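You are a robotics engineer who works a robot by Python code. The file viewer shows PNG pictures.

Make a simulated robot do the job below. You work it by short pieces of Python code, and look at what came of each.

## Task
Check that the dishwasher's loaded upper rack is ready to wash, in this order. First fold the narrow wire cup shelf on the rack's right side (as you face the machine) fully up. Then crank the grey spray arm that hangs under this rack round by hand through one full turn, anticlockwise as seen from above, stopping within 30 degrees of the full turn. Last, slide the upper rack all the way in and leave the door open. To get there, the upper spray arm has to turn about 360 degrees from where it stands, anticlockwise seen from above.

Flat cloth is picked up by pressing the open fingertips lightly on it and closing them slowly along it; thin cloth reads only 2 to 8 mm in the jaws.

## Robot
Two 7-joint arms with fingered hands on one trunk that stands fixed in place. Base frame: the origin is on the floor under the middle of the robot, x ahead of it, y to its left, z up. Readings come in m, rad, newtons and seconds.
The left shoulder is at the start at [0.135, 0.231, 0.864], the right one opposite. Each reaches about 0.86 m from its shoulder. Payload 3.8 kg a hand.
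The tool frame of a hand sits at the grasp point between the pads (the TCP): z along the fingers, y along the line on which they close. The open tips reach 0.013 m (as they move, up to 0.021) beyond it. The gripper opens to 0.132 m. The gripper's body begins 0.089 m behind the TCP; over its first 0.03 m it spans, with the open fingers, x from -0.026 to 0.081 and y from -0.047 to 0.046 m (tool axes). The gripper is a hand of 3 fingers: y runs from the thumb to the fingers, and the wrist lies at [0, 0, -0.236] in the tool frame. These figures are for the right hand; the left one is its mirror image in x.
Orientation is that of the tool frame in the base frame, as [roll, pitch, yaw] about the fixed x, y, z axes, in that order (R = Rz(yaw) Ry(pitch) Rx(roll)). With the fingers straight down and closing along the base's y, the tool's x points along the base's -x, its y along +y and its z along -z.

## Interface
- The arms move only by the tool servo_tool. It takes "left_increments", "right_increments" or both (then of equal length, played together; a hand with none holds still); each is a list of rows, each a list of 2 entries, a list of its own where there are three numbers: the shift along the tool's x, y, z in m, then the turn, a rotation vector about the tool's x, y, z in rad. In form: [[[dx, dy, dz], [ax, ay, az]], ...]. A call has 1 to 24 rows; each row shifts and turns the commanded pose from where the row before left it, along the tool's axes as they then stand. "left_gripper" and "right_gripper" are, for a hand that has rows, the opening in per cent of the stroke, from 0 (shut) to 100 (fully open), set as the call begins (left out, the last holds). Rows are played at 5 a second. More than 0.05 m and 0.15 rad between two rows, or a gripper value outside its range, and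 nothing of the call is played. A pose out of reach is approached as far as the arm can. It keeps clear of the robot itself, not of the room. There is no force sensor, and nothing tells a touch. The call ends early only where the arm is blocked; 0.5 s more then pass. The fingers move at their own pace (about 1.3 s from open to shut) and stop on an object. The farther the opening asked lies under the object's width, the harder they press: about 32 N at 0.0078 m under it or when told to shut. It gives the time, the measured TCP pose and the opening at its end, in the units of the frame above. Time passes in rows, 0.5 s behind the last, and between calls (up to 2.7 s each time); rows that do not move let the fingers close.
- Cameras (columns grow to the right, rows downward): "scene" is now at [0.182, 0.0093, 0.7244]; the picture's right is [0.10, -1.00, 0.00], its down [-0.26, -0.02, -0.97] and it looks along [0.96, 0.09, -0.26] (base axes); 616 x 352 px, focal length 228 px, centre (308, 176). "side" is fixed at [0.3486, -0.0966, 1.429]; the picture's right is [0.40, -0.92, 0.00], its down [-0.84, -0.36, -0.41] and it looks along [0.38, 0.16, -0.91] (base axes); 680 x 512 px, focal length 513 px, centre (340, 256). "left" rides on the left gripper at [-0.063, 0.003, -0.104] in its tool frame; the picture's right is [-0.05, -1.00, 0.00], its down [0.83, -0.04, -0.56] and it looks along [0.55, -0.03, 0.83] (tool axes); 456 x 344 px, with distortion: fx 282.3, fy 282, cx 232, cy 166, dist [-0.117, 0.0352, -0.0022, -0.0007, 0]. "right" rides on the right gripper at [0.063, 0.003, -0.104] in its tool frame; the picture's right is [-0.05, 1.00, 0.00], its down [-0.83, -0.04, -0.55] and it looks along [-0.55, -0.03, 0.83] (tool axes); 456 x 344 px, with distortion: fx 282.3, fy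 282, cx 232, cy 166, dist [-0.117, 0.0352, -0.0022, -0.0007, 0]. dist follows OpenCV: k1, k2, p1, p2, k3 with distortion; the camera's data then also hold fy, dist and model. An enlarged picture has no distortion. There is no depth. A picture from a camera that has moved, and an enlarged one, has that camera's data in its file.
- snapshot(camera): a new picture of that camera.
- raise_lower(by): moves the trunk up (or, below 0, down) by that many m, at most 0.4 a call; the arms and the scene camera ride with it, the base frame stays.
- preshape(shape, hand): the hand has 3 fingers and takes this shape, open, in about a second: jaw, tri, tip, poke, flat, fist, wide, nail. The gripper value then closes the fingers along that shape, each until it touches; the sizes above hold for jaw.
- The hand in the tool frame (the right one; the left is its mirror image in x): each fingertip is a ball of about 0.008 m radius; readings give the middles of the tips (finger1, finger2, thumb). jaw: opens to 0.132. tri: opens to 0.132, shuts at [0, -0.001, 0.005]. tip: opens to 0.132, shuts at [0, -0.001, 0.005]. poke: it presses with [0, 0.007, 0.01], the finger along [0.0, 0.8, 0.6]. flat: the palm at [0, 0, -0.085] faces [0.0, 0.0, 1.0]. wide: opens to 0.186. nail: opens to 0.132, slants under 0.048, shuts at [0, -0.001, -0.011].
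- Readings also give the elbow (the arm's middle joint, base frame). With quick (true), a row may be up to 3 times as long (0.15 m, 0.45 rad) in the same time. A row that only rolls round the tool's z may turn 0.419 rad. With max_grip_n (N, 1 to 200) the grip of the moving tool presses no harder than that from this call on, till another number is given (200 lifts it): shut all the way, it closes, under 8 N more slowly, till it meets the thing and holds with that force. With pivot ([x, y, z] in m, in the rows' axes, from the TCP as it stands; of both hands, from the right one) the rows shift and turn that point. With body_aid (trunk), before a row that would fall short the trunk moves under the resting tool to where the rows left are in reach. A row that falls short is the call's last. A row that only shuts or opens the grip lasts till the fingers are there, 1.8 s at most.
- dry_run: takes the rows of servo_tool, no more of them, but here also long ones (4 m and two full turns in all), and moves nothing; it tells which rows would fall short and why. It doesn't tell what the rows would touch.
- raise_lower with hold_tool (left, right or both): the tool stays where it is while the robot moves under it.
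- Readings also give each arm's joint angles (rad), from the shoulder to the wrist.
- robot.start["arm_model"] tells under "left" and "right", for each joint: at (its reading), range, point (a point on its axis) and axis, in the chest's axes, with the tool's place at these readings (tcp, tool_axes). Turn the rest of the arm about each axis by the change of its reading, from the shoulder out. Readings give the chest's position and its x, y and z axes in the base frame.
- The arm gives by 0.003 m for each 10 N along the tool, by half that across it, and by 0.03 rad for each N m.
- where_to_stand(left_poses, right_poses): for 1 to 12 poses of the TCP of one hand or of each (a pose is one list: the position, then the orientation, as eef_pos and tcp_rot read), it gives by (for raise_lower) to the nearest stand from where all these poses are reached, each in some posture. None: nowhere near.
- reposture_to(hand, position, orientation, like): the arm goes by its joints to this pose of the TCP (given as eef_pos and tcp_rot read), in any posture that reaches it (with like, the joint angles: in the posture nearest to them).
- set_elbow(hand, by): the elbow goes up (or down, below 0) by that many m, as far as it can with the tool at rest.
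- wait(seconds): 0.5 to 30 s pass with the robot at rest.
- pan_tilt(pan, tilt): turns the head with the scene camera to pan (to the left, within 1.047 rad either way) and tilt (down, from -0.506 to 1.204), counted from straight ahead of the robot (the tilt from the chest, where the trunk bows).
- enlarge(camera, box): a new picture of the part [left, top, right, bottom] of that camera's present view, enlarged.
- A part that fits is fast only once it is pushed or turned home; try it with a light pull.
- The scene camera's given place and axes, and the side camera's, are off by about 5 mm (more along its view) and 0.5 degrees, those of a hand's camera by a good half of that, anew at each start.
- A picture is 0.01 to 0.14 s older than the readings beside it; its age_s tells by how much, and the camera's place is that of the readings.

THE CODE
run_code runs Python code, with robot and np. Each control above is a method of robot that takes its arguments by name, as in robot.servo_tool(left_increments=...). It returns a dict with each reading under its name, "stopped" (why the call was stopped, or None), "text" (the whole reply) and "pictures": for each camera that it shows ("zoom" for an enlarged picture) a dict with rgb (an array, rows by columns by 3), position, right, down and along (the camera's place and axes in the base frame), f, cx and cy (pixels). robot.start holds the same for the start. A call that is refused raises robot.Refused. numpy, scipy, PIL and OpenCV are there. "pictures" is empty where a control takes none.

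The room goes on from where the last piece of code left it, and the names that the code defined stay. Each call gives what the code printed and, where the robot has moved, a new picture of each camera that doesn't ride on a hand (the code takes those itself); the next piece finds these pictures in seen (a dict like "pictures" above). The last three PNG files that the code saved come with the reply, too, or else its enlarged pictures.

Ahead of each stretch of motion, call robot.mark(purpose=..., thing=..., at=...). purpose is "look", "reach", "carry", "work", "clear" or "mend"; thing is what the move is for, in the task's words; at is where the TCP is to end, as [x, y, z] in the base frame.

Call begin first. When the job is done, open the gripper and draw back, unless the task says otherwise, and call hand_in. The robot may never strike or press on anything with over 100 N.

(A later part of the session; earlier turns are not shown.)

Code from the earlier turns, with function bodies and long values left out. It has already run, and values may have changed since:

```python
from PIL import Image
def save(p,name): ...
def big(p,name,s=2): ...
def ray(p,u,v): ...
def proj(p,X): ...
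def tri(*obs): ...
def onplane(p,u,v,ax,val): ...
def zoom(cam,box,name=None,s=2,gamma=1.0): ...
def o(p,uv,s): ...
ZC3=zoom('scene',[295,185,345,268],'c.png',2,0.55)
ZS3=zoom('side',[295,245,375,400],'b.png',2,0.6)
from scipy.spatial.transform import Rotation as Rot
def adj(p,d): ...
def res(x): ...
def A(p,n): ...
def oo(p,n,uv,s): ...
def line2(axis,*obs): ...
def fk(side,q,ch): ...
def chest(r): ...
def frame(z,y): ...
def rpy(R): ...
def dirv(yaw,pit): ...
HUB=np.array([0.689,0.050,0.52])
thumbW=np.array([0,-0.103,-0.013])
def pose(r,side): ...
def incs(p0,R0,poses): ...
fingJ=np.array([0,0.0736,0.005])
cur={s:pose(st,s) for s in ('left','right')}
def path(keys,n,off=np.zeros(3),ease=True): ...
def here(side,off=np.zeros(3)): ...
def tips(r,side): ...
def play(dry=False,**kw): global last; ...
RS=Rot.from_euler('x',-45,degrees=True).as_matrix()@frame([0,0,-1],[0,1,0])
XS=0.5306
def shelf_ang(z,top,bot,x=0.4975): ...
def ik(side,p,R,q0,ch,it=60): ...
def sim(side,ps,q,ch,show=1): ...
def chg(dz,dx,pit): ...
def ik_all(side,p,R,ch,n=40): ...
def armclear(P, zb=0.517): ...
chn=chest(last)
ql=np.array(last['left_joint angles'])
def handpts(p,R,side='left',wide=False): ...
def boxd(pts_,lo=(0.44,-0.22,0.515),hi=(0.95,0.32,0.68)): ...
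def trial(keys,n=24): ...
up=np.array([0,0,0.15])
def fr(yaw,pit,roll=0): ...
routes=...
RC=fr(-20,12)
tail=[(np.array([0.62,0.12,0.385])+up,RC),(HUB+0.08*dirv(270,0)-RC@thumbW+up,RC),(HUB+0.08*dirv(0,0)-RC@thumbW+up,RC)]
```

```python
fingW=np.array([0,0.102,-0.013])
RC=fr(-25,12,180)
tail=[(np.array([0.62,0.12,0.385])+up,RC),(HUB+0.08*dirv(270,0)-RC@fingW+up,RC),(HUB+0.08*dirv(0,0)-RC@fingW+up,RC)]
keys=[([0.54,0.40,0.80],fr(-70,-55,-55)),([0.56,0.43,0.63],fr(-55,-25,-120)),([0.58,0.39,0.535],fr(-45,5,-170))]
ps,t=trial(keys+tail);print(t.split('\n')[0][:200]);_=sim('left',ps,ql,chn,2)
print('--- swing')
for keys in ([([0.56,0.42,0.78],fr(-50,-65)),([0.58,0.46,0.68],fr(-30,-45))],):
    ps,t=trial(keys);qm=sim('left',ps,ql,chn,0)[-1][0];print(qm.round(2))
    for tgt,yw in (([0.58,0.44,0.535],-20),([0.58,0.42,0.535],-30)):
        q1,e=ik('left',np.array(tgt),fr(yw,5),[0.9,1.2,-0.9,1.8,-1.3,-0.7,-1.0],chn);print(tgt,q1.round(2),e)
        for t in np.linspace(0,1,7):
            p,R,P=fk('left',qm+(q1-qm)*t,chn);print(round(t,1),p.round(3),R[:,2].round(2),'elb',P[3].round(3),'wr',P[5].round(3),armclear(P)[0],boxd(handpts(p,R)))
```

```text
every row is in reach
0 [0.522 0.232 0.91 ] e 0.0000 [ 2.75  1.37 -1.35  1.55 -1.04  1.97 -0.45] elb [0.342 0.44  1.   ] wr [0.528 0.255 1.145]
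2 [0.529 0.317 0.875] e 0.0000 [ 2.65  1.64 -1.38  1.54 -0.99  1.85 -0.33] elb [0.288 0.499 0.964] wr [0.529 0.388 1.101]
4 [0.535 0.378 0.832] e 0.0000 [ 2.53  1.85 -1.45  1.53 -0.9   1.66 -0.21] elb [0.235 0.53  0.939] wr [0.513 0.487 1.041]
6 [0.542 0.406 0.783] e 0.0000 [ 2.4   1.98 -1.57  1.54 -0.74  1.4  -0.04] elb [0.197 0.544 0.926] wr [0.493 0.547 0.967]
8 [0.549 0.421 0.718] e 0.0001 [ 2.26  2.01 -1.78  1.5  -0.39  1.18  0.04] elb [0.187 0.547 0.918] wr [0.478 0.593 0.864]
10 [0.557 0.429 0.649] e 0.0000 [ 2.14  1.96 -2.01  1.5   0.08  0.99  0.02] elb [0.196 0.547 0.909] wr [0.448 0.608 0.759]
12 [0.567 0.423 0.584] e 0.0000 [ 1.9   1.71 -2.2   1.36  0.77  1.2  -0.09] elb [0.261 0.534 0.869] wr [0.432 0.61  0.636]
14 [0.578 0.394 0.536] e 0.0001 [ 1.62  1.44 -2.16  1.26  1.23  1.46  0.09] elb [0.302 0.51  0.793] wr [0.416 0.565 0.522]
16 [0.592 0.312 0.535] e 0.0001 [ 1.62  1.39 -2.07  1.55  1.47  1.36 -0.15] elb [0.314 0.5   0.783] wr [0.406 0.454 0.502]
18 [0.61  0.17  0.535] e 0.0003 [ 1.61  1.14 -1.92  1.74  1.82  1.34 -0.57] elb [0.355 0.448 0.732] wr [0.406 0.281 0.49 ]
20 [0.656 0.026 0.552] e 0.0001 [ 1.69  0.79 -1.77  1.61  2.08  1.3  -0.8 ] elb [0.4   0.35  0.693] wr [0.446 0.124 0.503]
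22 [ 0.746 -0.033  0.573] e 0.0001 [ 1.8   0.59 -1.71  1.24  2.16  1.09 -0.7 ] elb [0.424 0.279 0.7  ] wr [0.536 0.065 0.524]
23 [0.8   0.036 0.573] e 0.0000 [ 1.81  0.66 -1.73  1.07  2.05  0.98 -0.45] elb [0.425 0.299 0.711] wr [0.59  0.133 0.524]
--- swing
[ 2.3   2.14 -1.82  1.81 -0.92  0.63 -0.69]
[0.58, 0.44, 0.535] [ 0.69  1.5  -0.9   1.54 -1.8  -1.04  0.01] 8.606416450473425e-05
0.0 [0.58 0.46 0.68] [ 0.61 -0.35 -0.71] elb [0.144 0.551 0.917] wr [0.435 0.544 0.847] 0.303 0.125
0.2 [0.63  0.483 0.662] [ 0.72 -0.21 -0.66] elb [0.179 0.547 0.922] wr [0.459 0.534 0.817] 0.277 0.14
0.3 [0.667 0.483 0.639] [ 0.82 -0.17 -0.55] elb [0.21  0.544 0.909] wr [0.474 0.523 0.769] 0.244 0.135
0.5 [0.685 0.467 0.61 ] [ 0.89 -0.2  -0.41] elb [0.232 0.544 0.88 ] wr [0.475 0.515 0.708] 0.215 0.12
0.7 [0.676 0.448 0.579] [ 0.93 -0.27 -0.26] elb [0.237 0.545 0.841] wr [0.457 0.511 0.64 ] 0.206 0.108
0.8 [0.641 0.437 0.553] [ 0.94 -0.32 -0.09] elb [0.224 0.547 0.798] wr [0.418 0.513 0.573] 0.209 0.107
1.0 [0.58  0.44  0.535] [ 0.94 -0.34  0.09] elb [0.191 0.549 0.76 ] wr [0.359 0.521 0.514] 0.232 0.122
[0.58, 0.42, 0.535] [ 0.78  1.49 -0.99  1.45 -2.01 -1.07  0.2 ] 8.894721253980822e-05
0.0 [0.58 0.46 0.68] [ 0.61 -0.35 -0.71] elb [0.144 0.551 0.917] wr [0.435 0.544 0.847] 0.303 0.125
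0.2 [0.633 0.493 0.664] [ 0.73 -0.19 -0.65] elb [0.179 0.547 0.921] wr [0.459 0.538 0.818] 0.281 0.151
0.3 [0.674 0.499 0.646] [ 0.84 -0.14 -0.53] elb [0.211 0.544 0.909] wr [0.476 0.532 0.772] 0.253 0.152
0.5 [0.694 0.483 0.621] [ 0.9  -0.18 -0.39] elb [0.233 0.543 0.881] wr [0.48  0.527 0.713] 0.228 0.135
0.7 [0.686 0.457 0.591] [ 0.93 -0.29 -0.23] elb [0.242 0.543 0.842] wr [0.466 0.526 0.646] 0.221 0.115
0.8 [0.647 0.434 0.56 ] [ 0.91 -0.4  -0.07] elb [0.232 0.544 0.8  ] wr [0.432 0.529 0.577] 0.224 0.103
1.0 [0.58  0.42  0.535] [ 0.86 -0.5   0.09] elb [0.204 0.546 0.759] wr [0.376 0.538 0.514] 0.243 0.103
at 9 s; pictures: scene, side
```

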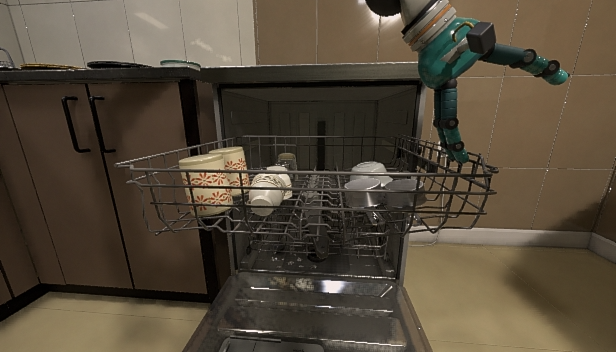

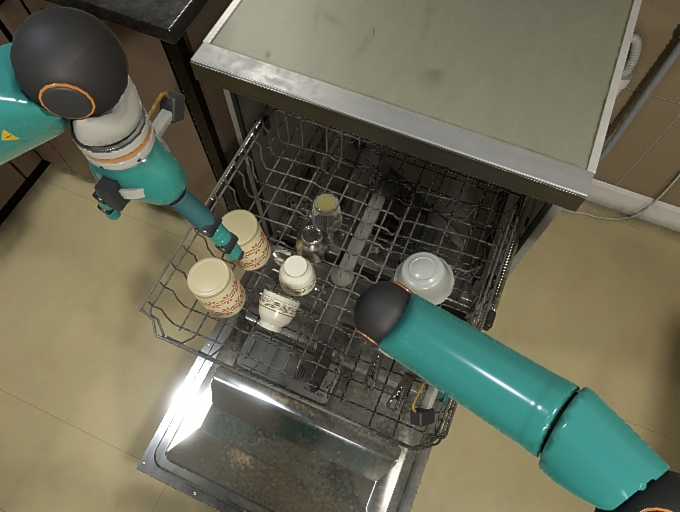

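```python
RP=frame(dirv(10,-62),[1,0,0])
k2=[cur['right'],(np.array([XS,-0.163,0.680])-RS@fingJ,RS),([0.52,-0.21,0.79],RS),([0.46,-0.26,0.875],RP)]
psR=path(k2,22)
psL=path([cur['left'],([0.56,0.40,0.82],fr(-50,-68)),([0.58,0.45,0.70],fr(-30,-45))],22)
t=play(dry=True,right=psR,left=psL);print(t)
for rows in (incs(*cur['right'],psR),incs(*cur['left'],psL)):
    print(max(np.linalg.norm(a[0]) for a in rows),max(np.linalg.norm(a[1]) for a in rows))
print([boxd(handpts(p,R)) for p,R in psL])
if 'every row' in t:
    robot.mark(purpose='clear',thing='cup shelf',at=list(map(float,psR[-1][0])))
    r=play(right=psR,left=psL)
    ZC=zoom('scene',[395,125,505,205],'c.png',2,0.75)
    big(robot.snapshot(camera='left')['pictures']['left'],'l.png')
```

```text
every row is in reach
left fingertips at the last pose, as now bent (base frame): [[0.544, 0.485, 0.644], [0.532, 0.464, 0.644], [0.629, 0.422, 0.75]]
right fingertips at the last pose, as now bent (base frame): [[0.529, -0.251, 0.907], [0.529, -0.274, 0.905], [0.395, -0.256, 0.836]]
0.0276893337452253 0.12033882599815104
0.023372570910236617 0.07308408761961684
[0.242, 0.238, 0.231, 0.223, 0.215, 0.208, 0.202, 0.197, 0.192, 0.188, 0.183, 0.18, 0.173, 0.167, 0.161, 0.154, 0.147, 0.141, 0.135, 0.13, 0.128, 0.127]
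left t 14.2 stopped None pos [0.5807 0.4499 0.7003] err [ 0.0007 -0.0001  0.0003] [ 0.0062 -0.0003 -0.0031] 
 q [2.309, 2.149, -1.777, 1.84, -0.969, 0.663, -0.611] elbow [0.1397, 0.5475, 0.92] 
 tips [[0.5451, 0.4845, 0.6446], [0.5329, 0.4629, 0.6444], [0.629, 0.4222, 0.7507]]
right t 14.2 stopped None pos [ 0.4589 -0.2587  0.8742] err [-0.0011  0.0013 -0.0008] [ 0.0029 -0.0018  0.0011] 
 q [2.681, 1.813, -1.155, 2.285, 1.887, -1.66, 1.138] elbow [0.2356, -0.5228, 0.9591] 
 tips [[0.528, -0.2496, 0.904], [0.5267, -0.2736, 0.9019], [0.3944, -0.2553, 0.8363]]
at 14 s; pictures: scene, side, c.png, l.png
```

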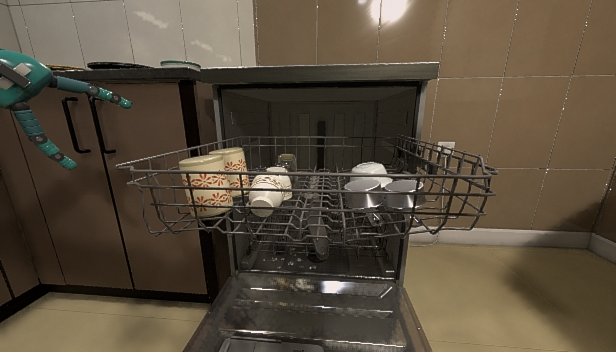

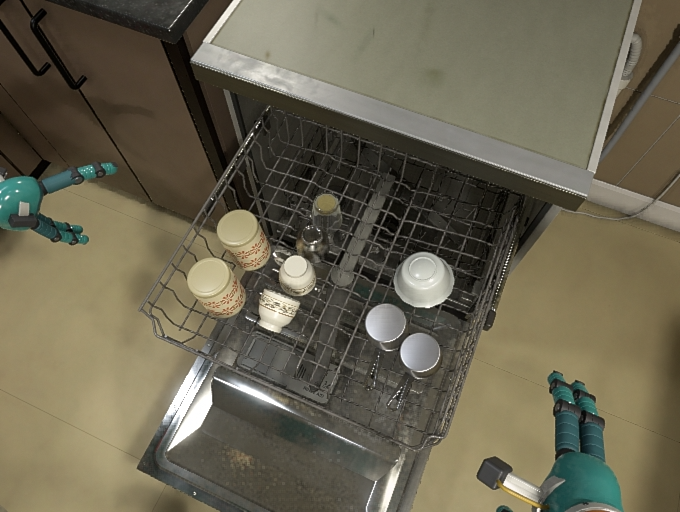

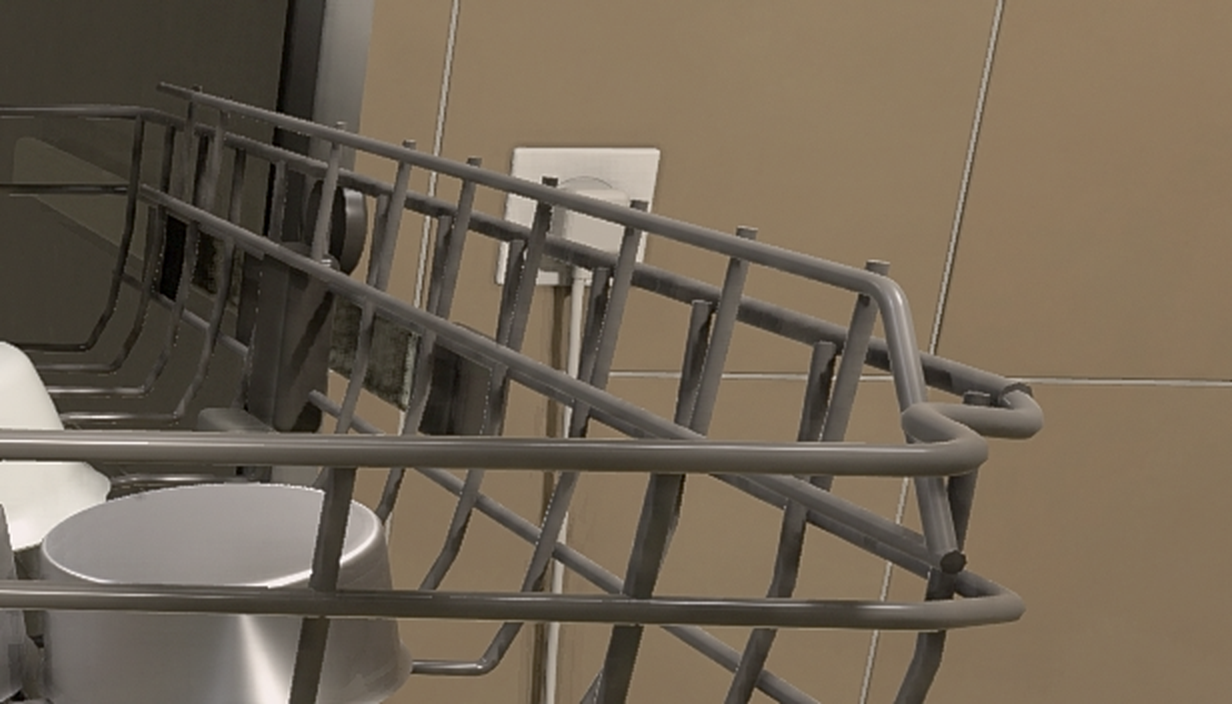

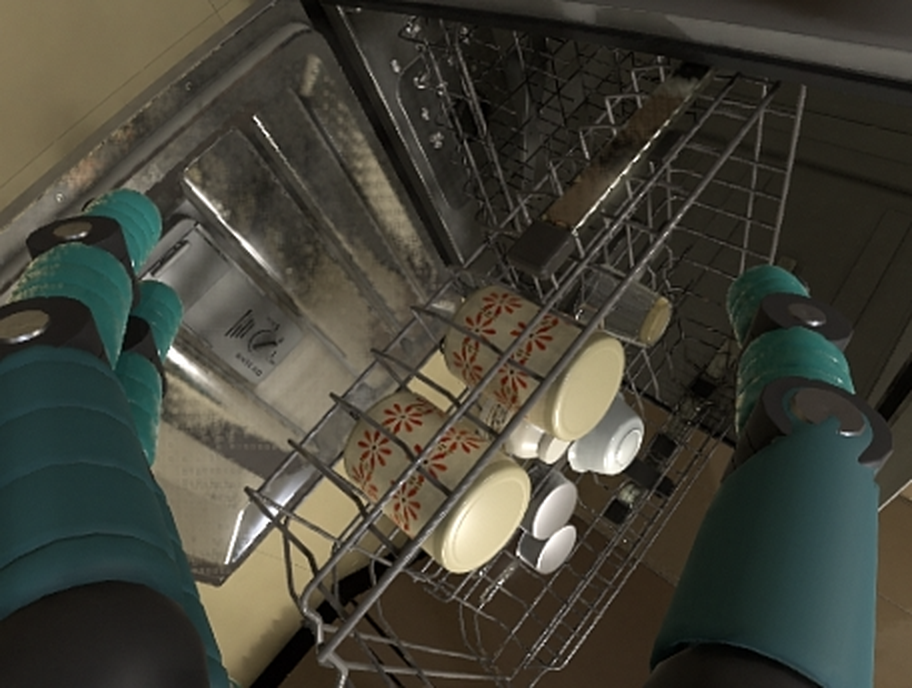

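```python
shelf_ang(ZC,(878,266),(820,487))
robot.mark(purpose='reach',thing='spray arm',at=[0.58,0.45,0.56])
r=robot.raise_lower(by=-0.14);last=r;print(r['text'])
for s in ('left','right'): cur[s]=pose(r,s)
ZC=zoom('scene',[215,150,425,270],'c.png',2,0.6)
```

```text
[ 0.4975 -0.1919  0.6726] [ 0.4975 -0.1897  0.6378] 93.61733313688214
time: 17.0
left_eef_pos: [0.5803, 0.4496, 0.5605]
left_tcp_rot: [-2.355, 0.001, -2.092]
left_opening: 0.1321
left_shape: jaw
left_fingertips: [[-0.0124, 0.0734, 0.0049], [0.0124, 0.0735, 0.0052], [0.0001, -0.075, 0.0042]]
left_joint angles: [1.658, 2.321, -1.248, 1.953, -0.482, 0.494, -0.969]
left_elbow: [0.1576, 0.5227, 0.8449]
right_eef_pos: [0.4605, -0.2595, 0.7349]
right_tcp_rot: [2.662, -0.088, 1.569]
right_opening: 0.132
right_shape: jaw
right_fingertips: [[0.0119, 0.0746, 0.0061], [-0.0122, 0.0735, 0.0055], [-0.0002, -0.0748, 0.0041]]
right_joint angles: [2.101, 1.759, -0.262, 2.342, 1.972, -1.861, 1.258]
right_elbow: [0.2952, -0.5227, 0.7829]
trunk travel left (down, up): [-0.01, 0.472]
chest position: [0.1308, -0.0004, 0.7167]
chest axes: [[0.6733, 0.0, -0.7394], [0.0, 1.0, 0.0], [0.7394, 0.0, 0.6733]]
head pan, tilt: [0.096, 0.396]
at 17 s; pictures: scene, side, c.png
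```

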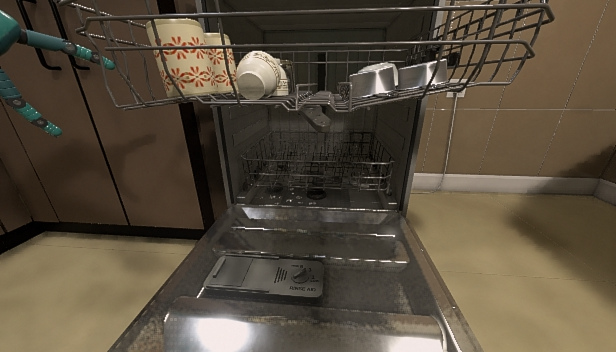

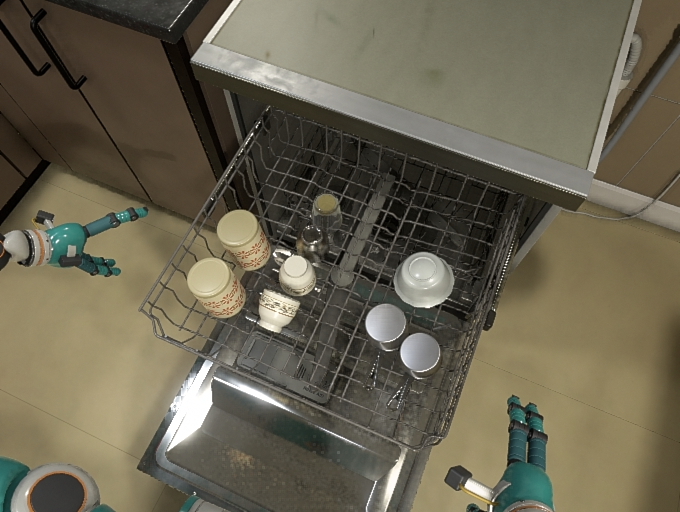

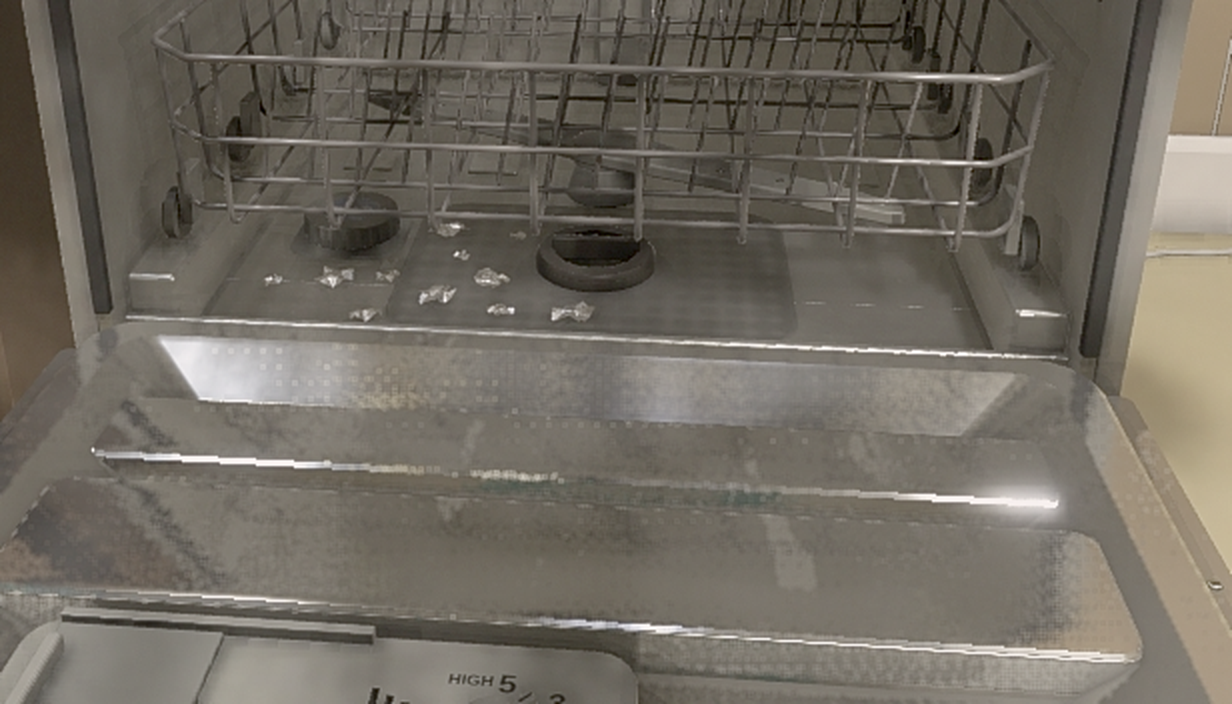

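```python
chn=chest(last);ql=np.array(last['left_joint angles'])
ZU=zoom('scene',[275,80,375,140],'c.png',2,0.55)
print({a:b for a,b in ZU.items() if a!='rgb'})
RC=fr(-20,15)
tgt=np.array([0.60,0.41,0.385]);Rt=fr(-20,10)
S=ik_all('left',tgt,Rt,chn,60)
S=[q for q in S if q[5]<0 and q[4]<0]
for q in sorted(S,key=lambda q:q[2]):
    P=fk('left',q,chn)[2]
    cl=[];mx=0
    for t in np.linspace(0,1,9):
        p,R,_P=fk('left',ql+(q-ql)*t,chn);cl.append(boxd(handpts(p,R)));mx=max(mx,handpts(p,R)[:,0].max())
    print(q.round(2),'elb',P[3].round(3),min(cl),round(mx,3))
```

```text
{'position': array([0.196 , 0.0093, 0.5751]), 'right': array([ 0.0964, -0.9953,  0.    ]), 'down': array([-0.3845, -0.0372, -0.9224]), 'along': array([ 0.9181,  0.0889, -0.3863]), 'f': 1337.9, 'cx': 208.3, 'cy': 563.2, 'age_s': 0.081}
[ 1.86  1.33 -2.56  1.54 -1.25 -1.77 -0.06] elb [0.376 0.482 0.643] 0.103 0.682
[ 1.86  1.33 -2.56  1.54 -1.25 -1.77 -0.06] elb [0.376 0.482 0.643] 0.103 0.682
[ 1.84  1.35 -2.51  1.54 -1.28 -1.74 -0.07] elb [0.37  0.487 0.643] 0.103 0.683
[ 1.12  1.51 -1.44  1.56 -1.63 -1.34 -0.12] elb [0.275 0.534 0.62 ] 0.103 0.705
[ 0.96  1.49 -1.21  1.55 -1.7  -1.27 -0.11] elb [0.256 0.538 0.611] 0.103 0.711
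[ 0.84  1.46 -1.03  1.55 -1.75 -1.2  -0.1 ] elb [0.241 0.54  0.603] 0.103 0.715
[ 0.72  1.42 -0.86  1.55 -1.82 -1.13 -0.08] elb [0.224 0.541 0.593] 0.103 0.719
[ 0.61  1.36 -0.65  1.54 -1.93 -1.04 -0.05] elb [0.202 0.539 0.578] 0.096 0.724
[ 0.54  1.3  -0.52  1.54 -2.02 -0.97 -0.01] elb [0.186 0.536 0.566] 0.081 0.727
[ 0.47  1.19 -0.32  1.53 -2.19 -0.86  0.07] elb [0.162 0.527 0.543] 0.055 0.732
[ 0.45  1.15 -0.26  1.53 -2.26 -0.82  0.11] elb [0.154 0.522 0.535] 0.046 0.734
[ 0.42  0.99 -0.06  1.53 -2.56 -0.71  0.29] elb [0.128 0.5   0.503] 0.013 0.74
at 17 s; pictures: c.png
```

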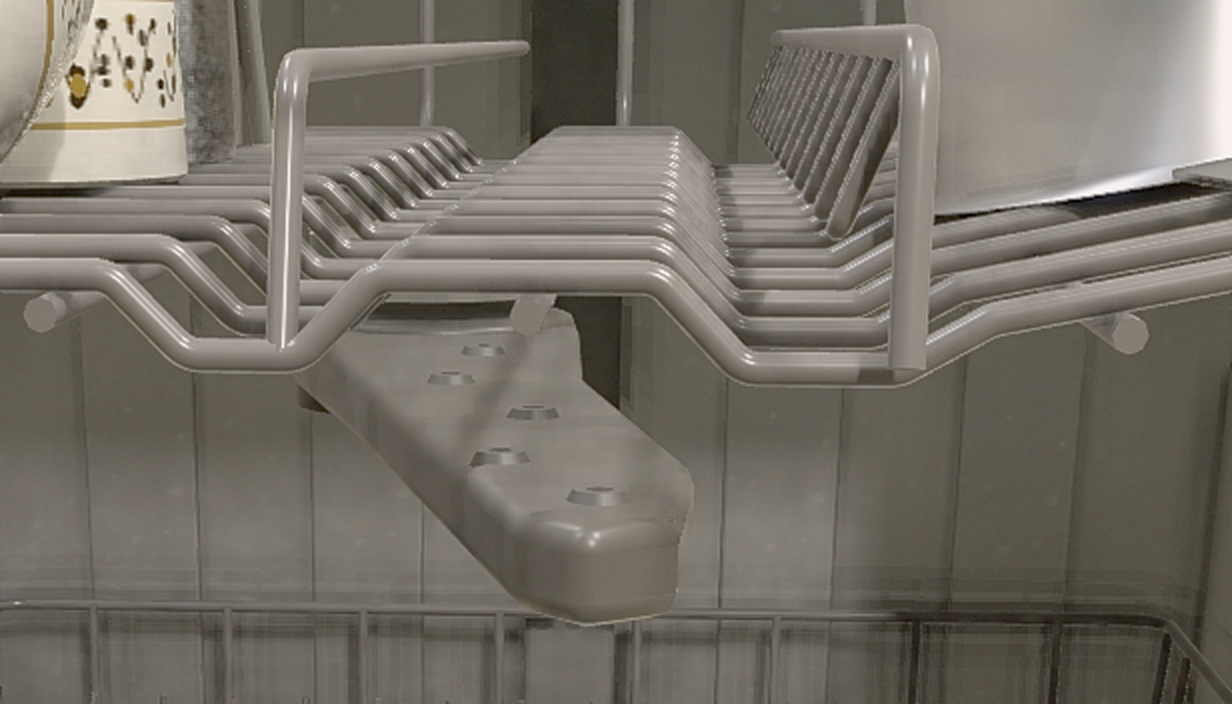

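```python
for nm,uv,x in (('tip top',(592,535),0.474),('tip bottom',(590,624),0.473),('nozzle1',(596,500),0.489),('low wire bottom',(820,385),0.479),('centre wire end',(530,317),0.4744),('hub blade top',(570,325),0.68),('left low',(320,412),0.68)):
    print(nm,onplane(*oo(ZU,'c',uv,2),0,x))
for nm,a,b in (('nozzle1',(600,490),(552,909)),('nozzle3',(533,408),(622,655)),('nozzle4',(450,375),(631,512)),('nozzle5',(484,347),(693,395))):
    print(nm,tri(oo(ZU,'c',a,2),oo(ZS3,'s',b,2)))
print('n1 CC',tri(oo(ZU,'c',(600,490),2),oo(ZC3,'c',(637,527),2)))
q1,e=ik('left',tgt,Rt,[0.61,1.36,-0.65,1.54,-1.93,-1.04,-0.05],chn);print(q1)
HUB=np.array([0.689,0.050,0.519])
ps=path([(tgt,Rt),([0.60,0.25,0.39],RC),(HUB+0.085*dirv(150,0)-RC@thumbW-[0,0,0.02],RC)],10)+[(HUB+0.085*dirv(a,0)-RC@thumbW,RC) for a in range(160,540,20)]
out=sim('left',ps,q1,chn,2);print([tuple(map(float,armclear(P))) for q,P in out])
```

```text
tip top [0.474  0.0154 0.5247]
tip bottom [0.473  0.0153 0.5155]
nozzle1 [0.489  0.0154 0.5258]
low wire bottom [ 0.479  -0.0077  0.5395]
centre wire end [0.4744 0.0222 0.5466]
hub blade top [0.68   0.026  0.5241]
left low [0.68   0.0705 0.5088]
nozzle1 (array([0.4896, 0.0152, 0.5268]), [0.0001, 0.0001])
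nozzle3 (array([0.5593, 0.0262, 0.5261]), [0.0001, 0.0001])
nozzle4 (array([0.5972, 0.0405, 0.5256]), [0.0001, 0.0001])
nozzle5 (array([0.6353, 0.0383, 0.5254]), [0.0003, 0.0003])
n1 CC (array([0.492 , 0.0149, 0.5264]), [0.0002, 0.0002])
[ 0.6068  1.3554 -0.6514  1.5404 -1.9269 -1.0404 -0.0502]
0 [0.6   0.397 0.385] e 0.0003 [ 0.61  1.34 -0.65  1.57 -1.92 -1.03 -0.09] elb [0.202 0.538 0.573] wr [0.382 0.476 0.343]
2 [0.6   0.325 0.387] e 0.0000 [ 0.65  1.22 -0.64  1.69 -1.89 -0.96 -0.3 ] elb [0.199 0.521 0.539] wr [0.383 0.404 0.335]
4 [0.6  0.24 0.39] e 0.0000 [ 0.71  1.05 -0.66  1.77 -1.86 -0.89 -0.54] elb [0.201 0.489 0.491] wr [0.386 0.318 0.329]
6 [0.62  0.154 0.396] e 0.0000 [ 0.82  0.84 -0.68  1.78 -1.79 -0.77 -0.79] elb [0.218 0.437 0.445] wr [0.406 0.232 0.335]
8 [0.648 0.089 0.402] e 0.0000 [ 0.94  0.68 -0.7   1.71 -1.73 -0.7  -0.93] elb [0.244 0.386 0.418] wr [0.433 0.167 0.341]
10 [0.646 0.066 0.423] e 0.0000 [ 0.94  0.62 -0.67  1.77 -1.66 -0.66 -1.08] elb [0.242 0.37  0.41 ] wr [0.431 0.144 0.362]
12 [0.646 0.008 0.423] e 0.0000 [ 1.    0.48 -0.71  1.69 -1.65 -0.67 -1.19] elb [0.252 0.322 0.395] wr [0.431 0.086 0.362]
14 [ 0.683 -0.037  0.423] e 0.0000 [ 1.14  0.37 -0.73  1.51 -1.66 -0.67 -1.16] elb [0.288 0.276 0.398] wr [0.469 0.041 0.362]
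16 [ 0.741 -0.047  0.423] e 0.0000 [ 1.3   0.34 -0.73  1.28 -1.69 -0.66 -1.02] elb [0.333 0.252 0.419] wr [0.526 0.031 0.362]
18 [ 0.791 -0.018  0.423] e 0.0000 [ 1.41  0.4  -0.75  1.12 -1.74 -0.64 -0.82] elb [0.367 0.257 0.442] wr [0.576 0.06  0.362]
20 [0.811 0.037 0.423] e 0.0000 [ 1.41  0.51 -0.77  1.12 -1.77 -0.63 -0.68] elb [0.374 0.293 0.453] wr [0.596 0.115 0.362]
22 [0.791 0.091 0.423] e 0.0000 [ 1.31  0.65 -0.74  1.28 -1.75 -0.62 -0.67] elb [0.351 0.344 0.452] wr [0.576 0.169 0.362]
24 [0.741 0.12  0.423] e 0.0000 [ 1.14  0.74 -0.69  1.5  -1.7  -0.63 -0.76] elb [0.308 0.386 0.445] wr [0.526 0.198 0.362]
26 [0.683 0.11  0.423] e 0.0000 [ 1.    0.74 -0.67  1.69 -1.66 -0.66 -0.91] elb [0.267 0.397 0.433] wr [0.469 0.188 0.362]
28 [0.646 0.066 0.423] e 0.0000 [ 0.96  0.64 -0.7   1.77 -1.64 -0.68 -1.08] elb [0.247 0.374 0.413] wr [0.431 0.144 0.362]
[(0.257, 0.352), (0.243, 0.333), (0.227, 0.307), (0.215, 0.284), (0.208, 0.263), (0.201, 0.24), (0.197, 0.216), (0.193, 0.197), (0.19, 0.187), (0.189, 0.183), (0.178, 0.165), (0.18, 0.163), (0.18, 0.16), (0.177, 0.157), (0.172, 0.153), (0.163, 0.146), (0.15, 0.136), (0.135, 0.126), (0.12, 0.117), (0.111, 0.114), (0.109, 0.116), (0.112, 0.122), (0.118, 0.131), (0.128, 0.141), (0.139, 0.15), (0.15, 0.156), (0.162, 0.16), (0.171, 0.163), (0.177, 0.165)]
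at 17 s; pictures: none, as the robot has not moved
```

```python
robot.mark(purpose='reach',thing='spray arm',at=list(map(float,tgt)))
r=robot.reposture_to(hand='left',position=list(map(float,tgt)),orientation=list(map(float,rpy(Rt))),like=list(map(float,q1)))
print(r['stopped'],r['time'],r['left_eef_pos'],r['left_joint angles'],r['left_elbow'])
if r['stopped'] is None:
    r=robot.preshape(shape='wide',hand='left');print(r['text'])
last=r;cur['left']=pose(r,'left')
LU=robot.snapshot(camera='left')['pictures']['left'];big(LU,'l.png')
```

```text
Traceback (most recent call last):
  File "code30", line 2, in <module>
    r=robot.reposture_to(hand='left',position=list(map(float,tgt)),orientation=list(map(float,rpy(Rt))),like=list(map(float,q1)))
Refused: it found no way there; nothing moved
at 17 s; pictures: scene, side
```

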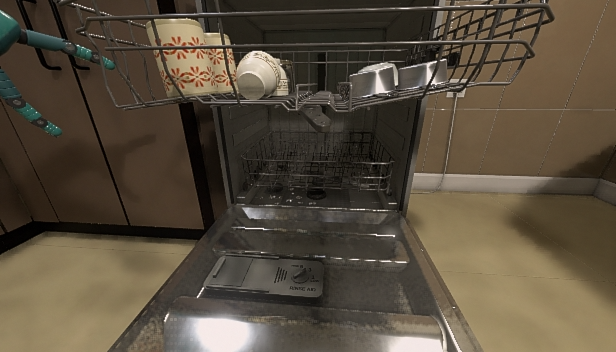

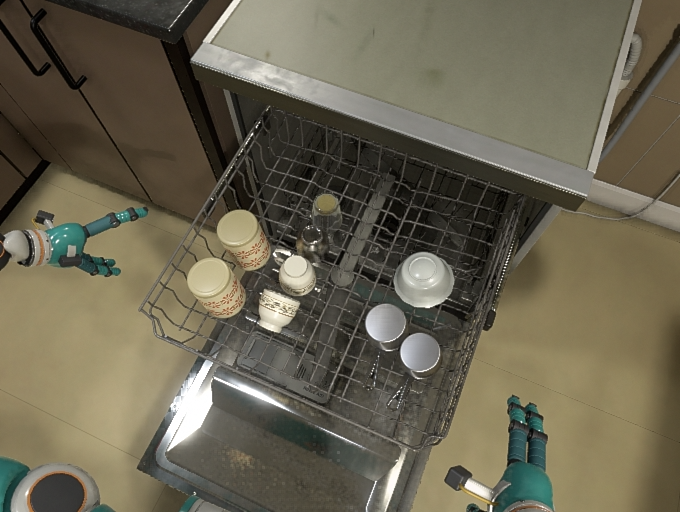

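```python
for t in np.linspace(0,1,7):
    p,R,P=fk('left',ql+(q1-ql)*t,chn);print(round(t,1),p.round(3),R[:,2].round(2),'elb',P[3].round(3),'wr',P[5].round(3),armclear(P)[0],boxd(handpts(p,R)))
tail=[([0.60,0.25,0.39],RC),(HUB+0.085*dirv(150,0)-RC@thumbW-[0,0,0.02],RC),(HUB+0.085*dirv(270,0)-RC@thumbW,RC),(HUB+0.085*dirv(0,0)-RC@thumbW,RC)]
for keys in ([([0.60,0.43,0.47],fr(-20,-20)),(tgt,Rt)],[([0.62,0.44,0.50],fr(-10,-30)),(tgt,Rt)],[([0.62,0.44,0.50],fr(0,-35)),(tgt,Rt)]):
    ps,t=trial(keys+tail);print(t.split('\n')[0][:200]);_=sim('left',ps,ql,chn,2)
```

```text
0.0 [0.581 0.449 0.56 ] [ 0.61 -0.35 -0.71] elb [0.162 0.525 0.846] wr [0.436 0.532 0.727] 0.237 0.103
0.2 [0.636 0.465 0.517] [ 0.7  -0.23 -0.67] elb [0.209 0.534 0.821] wr [0.471 0.521 0.676] 0.216 0.116
0.3 [0.679 0.464 0.479] [ 0.8  -0.19 -0.57] elb [0.244 0.541 0.782] wr [0.489 0.509 0.614] 0.204 0.114
0.5 [0.7   0.449 0.447] [ 0.89 -0.22 -0.41] elb [0.262 0.546 0.732] wr [0.491 0.5   0.545] 0.195 0.103
0.7 [0.695 0.432 0.421] [ 0.94 -0.26 -0.22] elb [0.261 0.548 0.677] wr [0.473 0.494 0.474] 0.2 0.096
0.8 [0.661 0.418 0.4  ] [ 0.95 -0.31 -0.02] elb [0.24  0.546 0.624] wr [0.436 0.49  0.405] 0.222 0.099
1.0 [0.6   0.41  0.385] [ 0.93 -0.34  0.17] elb [0.202 0.539 0.578] wr [0.381 0.49  0.344] 0.263 0.11
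left hand would fall short: row 4, 5, 6, 7, 8, 9, 10, 11, 12, 13, 14, 15, 16, 17, 18, 19, 20, 21, 22, 23, 24 (row 4: joint 3 at its end (1 is at the shoulder); short by 0.004 m and 0.017 rad; another 
0 [0.587 0.445 0.538] e 0.0003 [ 1.82  2.29 -1.47  2.   -0.37  0.33 -1.14] elb [0.159 0.535 0.825] wr [0.424 0.529 0.687]
2 [0.598 0.435 0.495] e 0.0000 [ 2.6   2.3  -2.29  2.02 -0.11  0.13 -1.65] elb [0.141 0.552 0.74 ] wr [0.403 0.516 0.601]
4 [0.6   0.426 0.45 ] e 0.0456 [ 2.97  2.55 -2.57  2.01 -0.34  0.17 -1.64] elb [0.091 0.536 0.66 ] wr [0.371 0.515 0.557]
6 [0.6   0.419 0.399] e 0.1252 [ 2.97  2.57 -2.57  1.95  0.01  0.3  -1.99] elb [0.087 0.535 0.658] wr [0.366 0.533 0.55 ]
8 [0.6   0.399 0.385] e 0.1712 [ 2.97  2.57 -2.57  1.95  0.2   0.35 -2.19] elb [0.087 0.535 0.658] wr [0.366 0.531 0.55 ]
10 [0.6   0.324 0.387] e 0.1951 [ 2.97  2.57 -2.57  2.13  0.27  0.21 -2.28] elb [0.087 0.535 0.658] wr [0.367 0.482 0.567]
12 [0.6   0.239 0.391] e 0.2256 [ 2.97  2.57 -2.57  2.31  0.63  0.07 -2.65] elb [0.087 0.535 0.658] wr [0.359 0.431 0.587]
14 [0.618 0.162 0.395] e 0.2576 [ 2.97  2.57 -2.57  2.41  0.97  0.01 -3.  ] elb [0.087 0.535 0.658] wr [0.35  0.404 0.599]
16 [0.649 0.087 0.402] e 0.3017 [ 2.97  2.57 -2.57  2.48  0.96 -0.01 -3.  ] elb [0.087 0.535 0.658] wr [0.343 0.388 0.607]
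18 [0.683 0.003 0.414] e 0.3602 [ 2.97  2.57 -2.57  2.51  0.95 -0.   -3.  ] elb [0.087 0.535 0.658] wr [0.339 0.38  0.612]
20 [ 0.727 -0.048  0.423] e 0.4110 [ 2.97  2.57 -2.57  2.51  0.94  0.02 -3.  ] elb [0.087 0.535 0.658] wr [0.339 0.38  0.612]
22 [ 0.78  -0.01   0.423] e 0.4154 [ 2.97  2.57 -2.57  2.5   0.95  0.02 -3.  ] elb [0.087 0.535 0.658] wr [0.34  0.383 0.61 ]
23 [0.811 0.037 0.423] e 0.4073 [ 2.97  2.57 -2.57  2.44  0.96  0.05 -3.  ] elb [0.087 0.535 0.658] wr [0.347 0.397 0.603]
every row is in reach
0 [0.597 0.447 0.543] e 0.0000 [ 1.66  2.29 -1.31  2.01 -0.46  0.28 -0.96] elb [0.169 0.529 0.838] wr [0.433 0.519 0.697]
2 [0.619 0.441 0.507] e 0.0000 [ 1.81  2.18 -1.57  2.11 -0.46 -0.16 -0.95] elb [0.187 0.542 0.806] wr [0.422 0.483 0.63 ]
4 [0.616 0.434 0.46 ] e 0.0000 [ 2.24  2.04 -2.27  2.03 -1.29 -0.58 -0.3 ] elb [0.216 0.55  0.762] wr [0.397 0.485 0.533]
6 [0.605 0.425 0.408] e 0.0000 [ 2.01  1.66 -2.45  1.79 -1.37 -1.29 -0.14] elb [0.316 0.526 0.714] wr [0.379 0.492 0.423]
8 [0.6   0.409 0.385] e 0.0000 [ 1.76  1.39 -2.37  1.55 -1.34 -1.68 -0.09] elb [0.356 0.497 0.641] wr [0.381 0.489 0.343]
10 [0.6   0.345 0.387] e 0.0000 [ 1.78  1.32 -2.33  1.66 -1.31 -1.71 -0.26] elb [0.372 0.481 0.629] wr [0.383 0.424 0.335]
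12 [0.6   0.254 0.39 ] e 0.0000 [ 1.79  1.17 -2.27  1.77 -1.25 -1.75 -0.49] elb [0.398 0.449 0.604] wr [0.385 0.333 0.329]
14 [0.614 0.175 0.394] e 0.0000 [ 1.82  1.03 -2.19  1.8  -1.15 -1.73 -0.64] elb [0.422 0.41  0.587] wr [0.399 0.253 0.333]
16 [0.645 0.097 0.401] e 0.0000 [ 1.87  0.87 -2.1   1.73 -1.02 -1.67 -0.73] elb [0.445 0.359 0.575] wr [0.43  0.175 0.34 ]
18 [0.679 0.011 0.413] e 0.0000 [ 1.92  0.68 -2.    1.58 -0.89 -1.58 -0.79] elb [0.462 0.297 0.566] wr [0.465 0.089 0.351]
20 [ 0.724 -0.048  0.423] e 0.0000 [ 1.96  0.53 -1.94  1.35 -0.81 -1.45 -0.77] elb [0.468 0.246 0.564] wr [0.509 0.03  0.362]
22 [ 0.779 -0.012  0.423] e 0.0000 [ 1.97  0.57 -1.95  1.2  -0.83 -1.32 -0.62] elb [0.471 0.257 0.572] wr [0.564 0.067 0.362]
23 [0.811 0.037 0.423] e 0.0001 [ 1.98  0.64 -1.97  1.13 -0.88 -1.25 -0.49] elb [0.471 0.278 0.579] wr [0.596 0.115 0.362]
every row is in reach
0 [0.596 0.448 0.545] e 0.0000 [ 1.55  2.31 -1.21  2.03 -0.52  0.25 -0.83] elb [0.173 0.523 0.851] wr [0.433 0.511 0.703]
2 [0.618 0.442 0.511] e 0.0000 [ 0.95  2.31 -0.82  2.15 -0.4  -0.29 -0.66] elb [0.231 0.503 0.871] wr [0.429 0.458 0.652]
4 [0.617 0.435 0.47 ] e 0.0000 [ 0.99  2.09 -1.    2.15 -0.75 -0.63 -0.51] elb [0.24  0.534 0.805] wr [0.403 0.455 0.568]
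6 [0.608 0.427 0.418] e 0.0000 [ 0.93  1.81 -1.12  1.94 -1.29 -0.94 -0.29] elb [0.249 0.551 0.714] wr [0.379 0.476 0.455]
8 [0.6   0.414 0.386] e 0.0001 [ 0.9   1.53 -1.14  1.62 -1.65 -1.19 -0.14] elb [0.249 0.543 0.624] wr [0.377 0.488 0.36 ]
10 [0.6   0.367 0.386] e 0.0000 [ 0.93  1.43 -1.13  1.63 -1.7  -1.23 -0.24] elb [0.253 0.533 0.592] wr [0.383 0.446 0.337]
12 [0.6   0.272 0.389] e 0.0000 [ 0.97  1.28 -1.11  1.76 -1.65 -1.18 -0.51] elb [0.262 0.512 0.55 ] wr [0.385 0.351 0.33 ]
14 [0.61  0.189 0.393] e 0.0000 [ 1.04  1.11 -1.1   1.8  -1.58 -1.11 -0.74] elb [0.277 0.478 0.509] wr [0.395 0.267 0.332]
16 [0.641 0.107 0.4  ] e 0.0000 [ 1.16  0.91 -1.1   1.74 -1.5  -1.04 -0.92] elb [0.306 0.425 0.471] wr [0.426 0.185 0.339]
18 [0.676 0.02  0.411] e 0.0000 [ 1.29  0.69 -1.09  1.6  -1.42 -0.98 -1.05] elb [0.339 0.353 0.447] wr [0.461 0.098 0.35 ]
20 [ 0.721 -0.048  0.423] e 0.0000 [ 1.43  0.5  -1.08  1.36 -1.38 -0.93 -1.06] elb [0.372 0.283 0.449] wr [0.507 0.03  0.361]
22 [ 0.778 -0.013  0.423] e 0.0000 [ 1.51  0.54 -1.08  1.2  -1.42 -0.86 -0.87] elb [0.395 0.287 0.47 ] wr [0.563 0.065 0.362]
23 [0.811 0.037 0.423] e 0.0001 [ 1.55  0.62 -1.09  1.13 -1.48 -0.82 -0.7 ] elb [0.405 0.308 0.486] wr [0.596 0.115 0.362]
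at 17 s; pictures: scene, side
```

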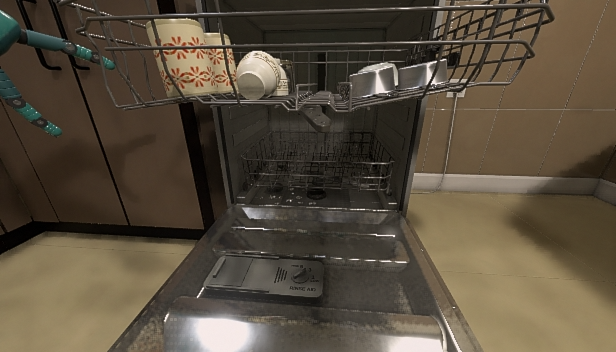

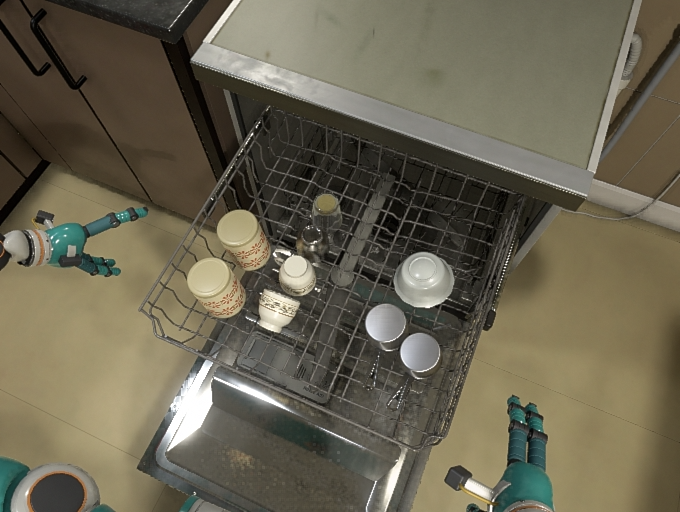

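```python
best=None
for yw,pt in ((0,-35),(4,-35),(8,-35),(4,-40)):
    keys=[([0.62,0.44,0.50],fr(yw,pt)),(tgt,Rt)]
    ps=path([cur['left']]+keys,16);t=play(dry=True,left=ps);out=sim('left',ps,ql,chn,0)
    dq=np.abs(np.diff([ql]+[q for q,P in out],axis=0)).max()
    print(yw,pt,t.split('\n')[0][:80],out[-1][0].round(2),out[-1][1][3].round(3),round(dq,2),max(np.linalg.norm(a[1]) for a in incs(*cur['left'],ps)),min(boxd(handpts(p,R)) for p,R in ps))
```

```text
0 -35 every row is in reach [ 0.9   1.48 -1.12  1.55 -1.72 -1.24 -0.11] [0.249 0.539 0.607] 0.24 0.1039165122869136 0.104
4 -35 every row is in reach [ 0.79  1.45 -0.97  1.55 -1.78 -1.18 -0.1 ] [0.235 0.54  0.6  ] 0.26 0.11337475212061321 0.104
8 -35 every row is in reach [ 0.71  1.41 -0.83  1.55 -1.83 -1.12 -0.08] [0.221 0.541 0.591] 0.29 0.12279827391584881 0.1
4 -40 every row is in reach [ 0.71  1.41 -0.82  1.55 -1.84 -1.12 -0.08] [0.221 0.541 0.591] 0.3 0.1142463999463175 0.104
at 17 s; pictures: scene, side
```

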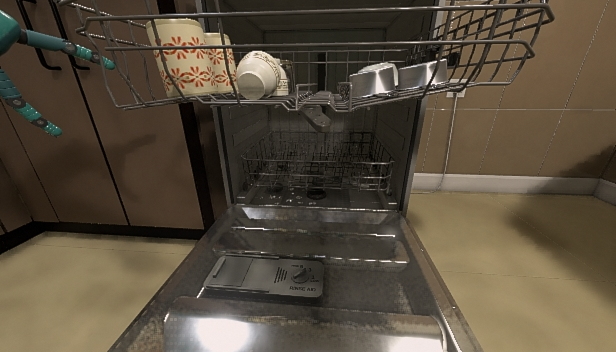

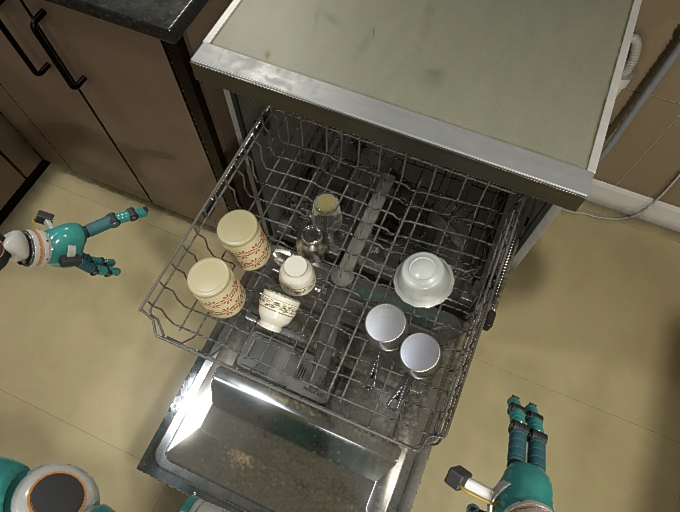

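```python
ps=path([cur['left'],([0.62,0.44,0.50],fr(6,-38)),(tgt,Rt)],17)
t=play(dry=True,left=ps);print(t)
if 'every row' in t:
    robot.mark(purpose='reach',thing='spray arm',at=list(map(float,tgt)))
    r=play(left=ps)
    r=robot.preshape(shape='wide',hand='left');print(r['text']);last=r
    LU=robot.snapshot(camera='left')['pictures']['left'];big(LU,'l.png')
```

```text
every row is in reach
left fingertips at the last pose, as now bent (base frame): [[0.621, 0.416, 0.312], [0.612, 0.393, 0.312], [0.591, 0.414, 0.459]]
left t 20.9 stopped None pos [0.5993 0.4102 0.3851] err [-0.0007  0.0002  0.0001] [ 0.0033  0.0021 -0.0004] 
 q [0.733, 1.419, -0.866, 1.539, -1.824, -1.136, -0.079] elbow [0.2236, 0.5438, 0.595] 
 tips [[0.6203, 0.4157, 0.3137], [0.612, 0.3923, 0.3137], [0.5907, 0.4132, 0.4597]]
time: 21.8
left_eef_pos: [0.5993, 0.4105, 0.385]
left_tcp_rot: [-1.395, 0.0, -1.922]
left_opening: 0.1853
left_shape: wide
left_fingertips: [[-0.0124, 0.1023, -0.0124], [0.0125, 0.1019, -0.0117], [-0.0001, -0.101, -0.0153]]
left_joint angles: [0.733, 1.421, -0.864, 1.541, -1.822, -1.134, -0.079]
left_elbow: [0.2236, 0.5438, 0.595]
right_eef_pos: [0.4606, -0.2595, 0.7348]
right_tcp_rot: [2.662, -0.088, 1.569]
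right_opening: 0.132
right_shape: jaw
right_fingertips: [[0.0119, 0.0746, 0.0061], [-0.0122, 0.0735, 0.0055], [-0.0002, -0.0748, 0.0041]]
right_joint angles: [2.098, 1.763, -0.262, 2.344, 1.972, -1.855, 1.258]
right_elbow: [0.2934, -0.5231, 0.7825]
trunk travel left (down, up): [-0.01, 0.472]
chest position: [0.13, 0.0004, 0.7158]
chest axes: [[0.6732, 0.0, -0.7394], [0.0, 1.0, 0.0], [0.7394, 0.0, 0.6732]]
head pan, tilt: [0.096, 0.4]
at 22 s; pictures: scene, side, l.png
```

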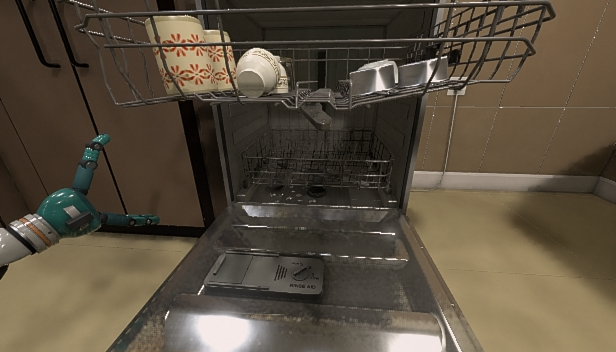

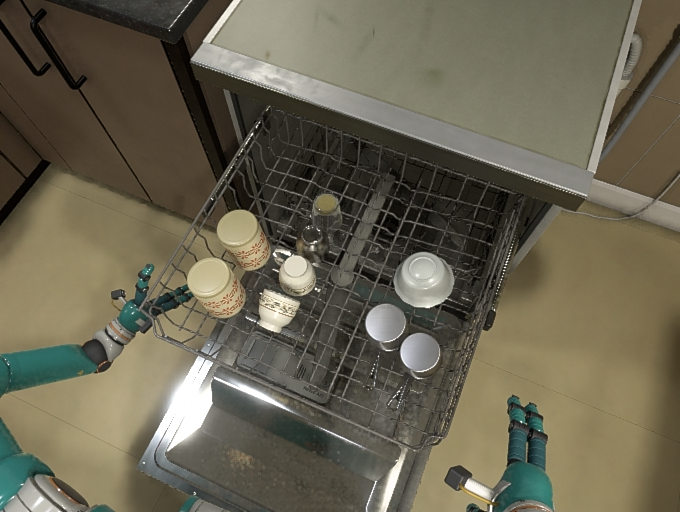

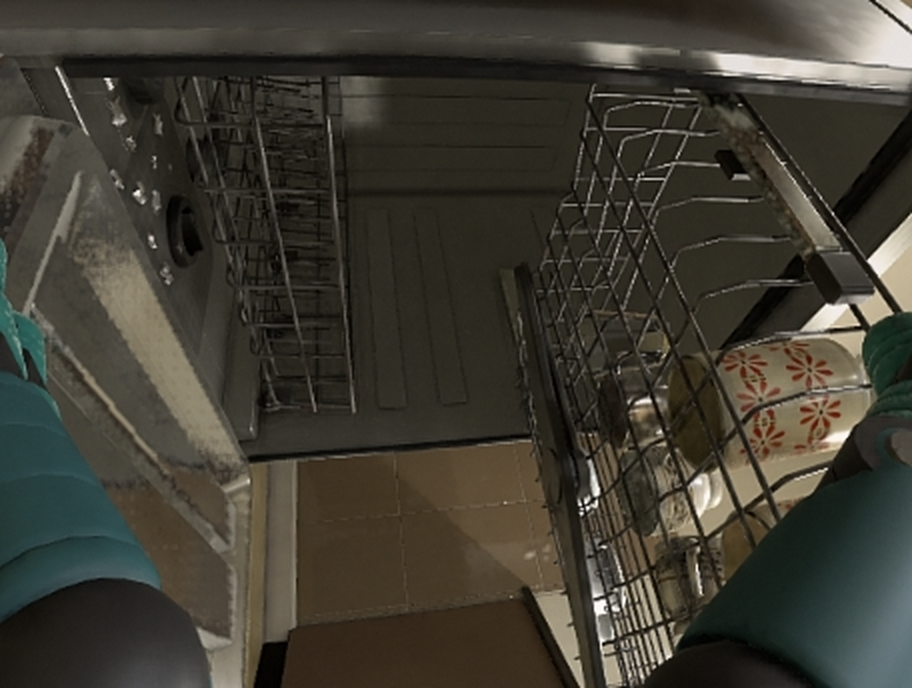

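```python
thumbW=np.array([0,-0.101,-0.0153])
ZL=zoom('left',[225,110,335,344],None)
a=(255*(ZL['rgb']/255.)**0.5).astype(np.uint8);im=Image.fromarray(a).resize((a.shape[1]*3,a.shape[0]*3),Image.LANCZOS)
from PIL import ImageDraw
dr=ImageDraw.Draw(im)
for z,c in ((0.5155,'red'),(0.525,'yellow'),(0.5395,'cyan')):
    for rr in (-0.219,-0.15,-0.085,0,0.085,0.15,0.219):
        u,v=proj(A(ZL,'l'),np.r_[HUB[:2],z]+rr*dirv(9,0))[0]*3;dr.ellipse([u-2,v-2,u+2,v+2],fill=c)
im.save('a.png')
ZT=zoom('scene',[40,120,170,245],'c.png',2,0.7)
print(proj(A(ZT,'c'),tips(last,'left'))*2,tips(last,'left'))
```

```text
[[840.3724 544.5547]
 [879.7873 557.1053]
 [577.9324  90.9943]] [[0.6089 0.4202 0.2821]
 [0.6009 0.3966 0.2826]
 [0.5686 0.4219 0.4818]]
at 22 s; pictures: a.png, c.png
```

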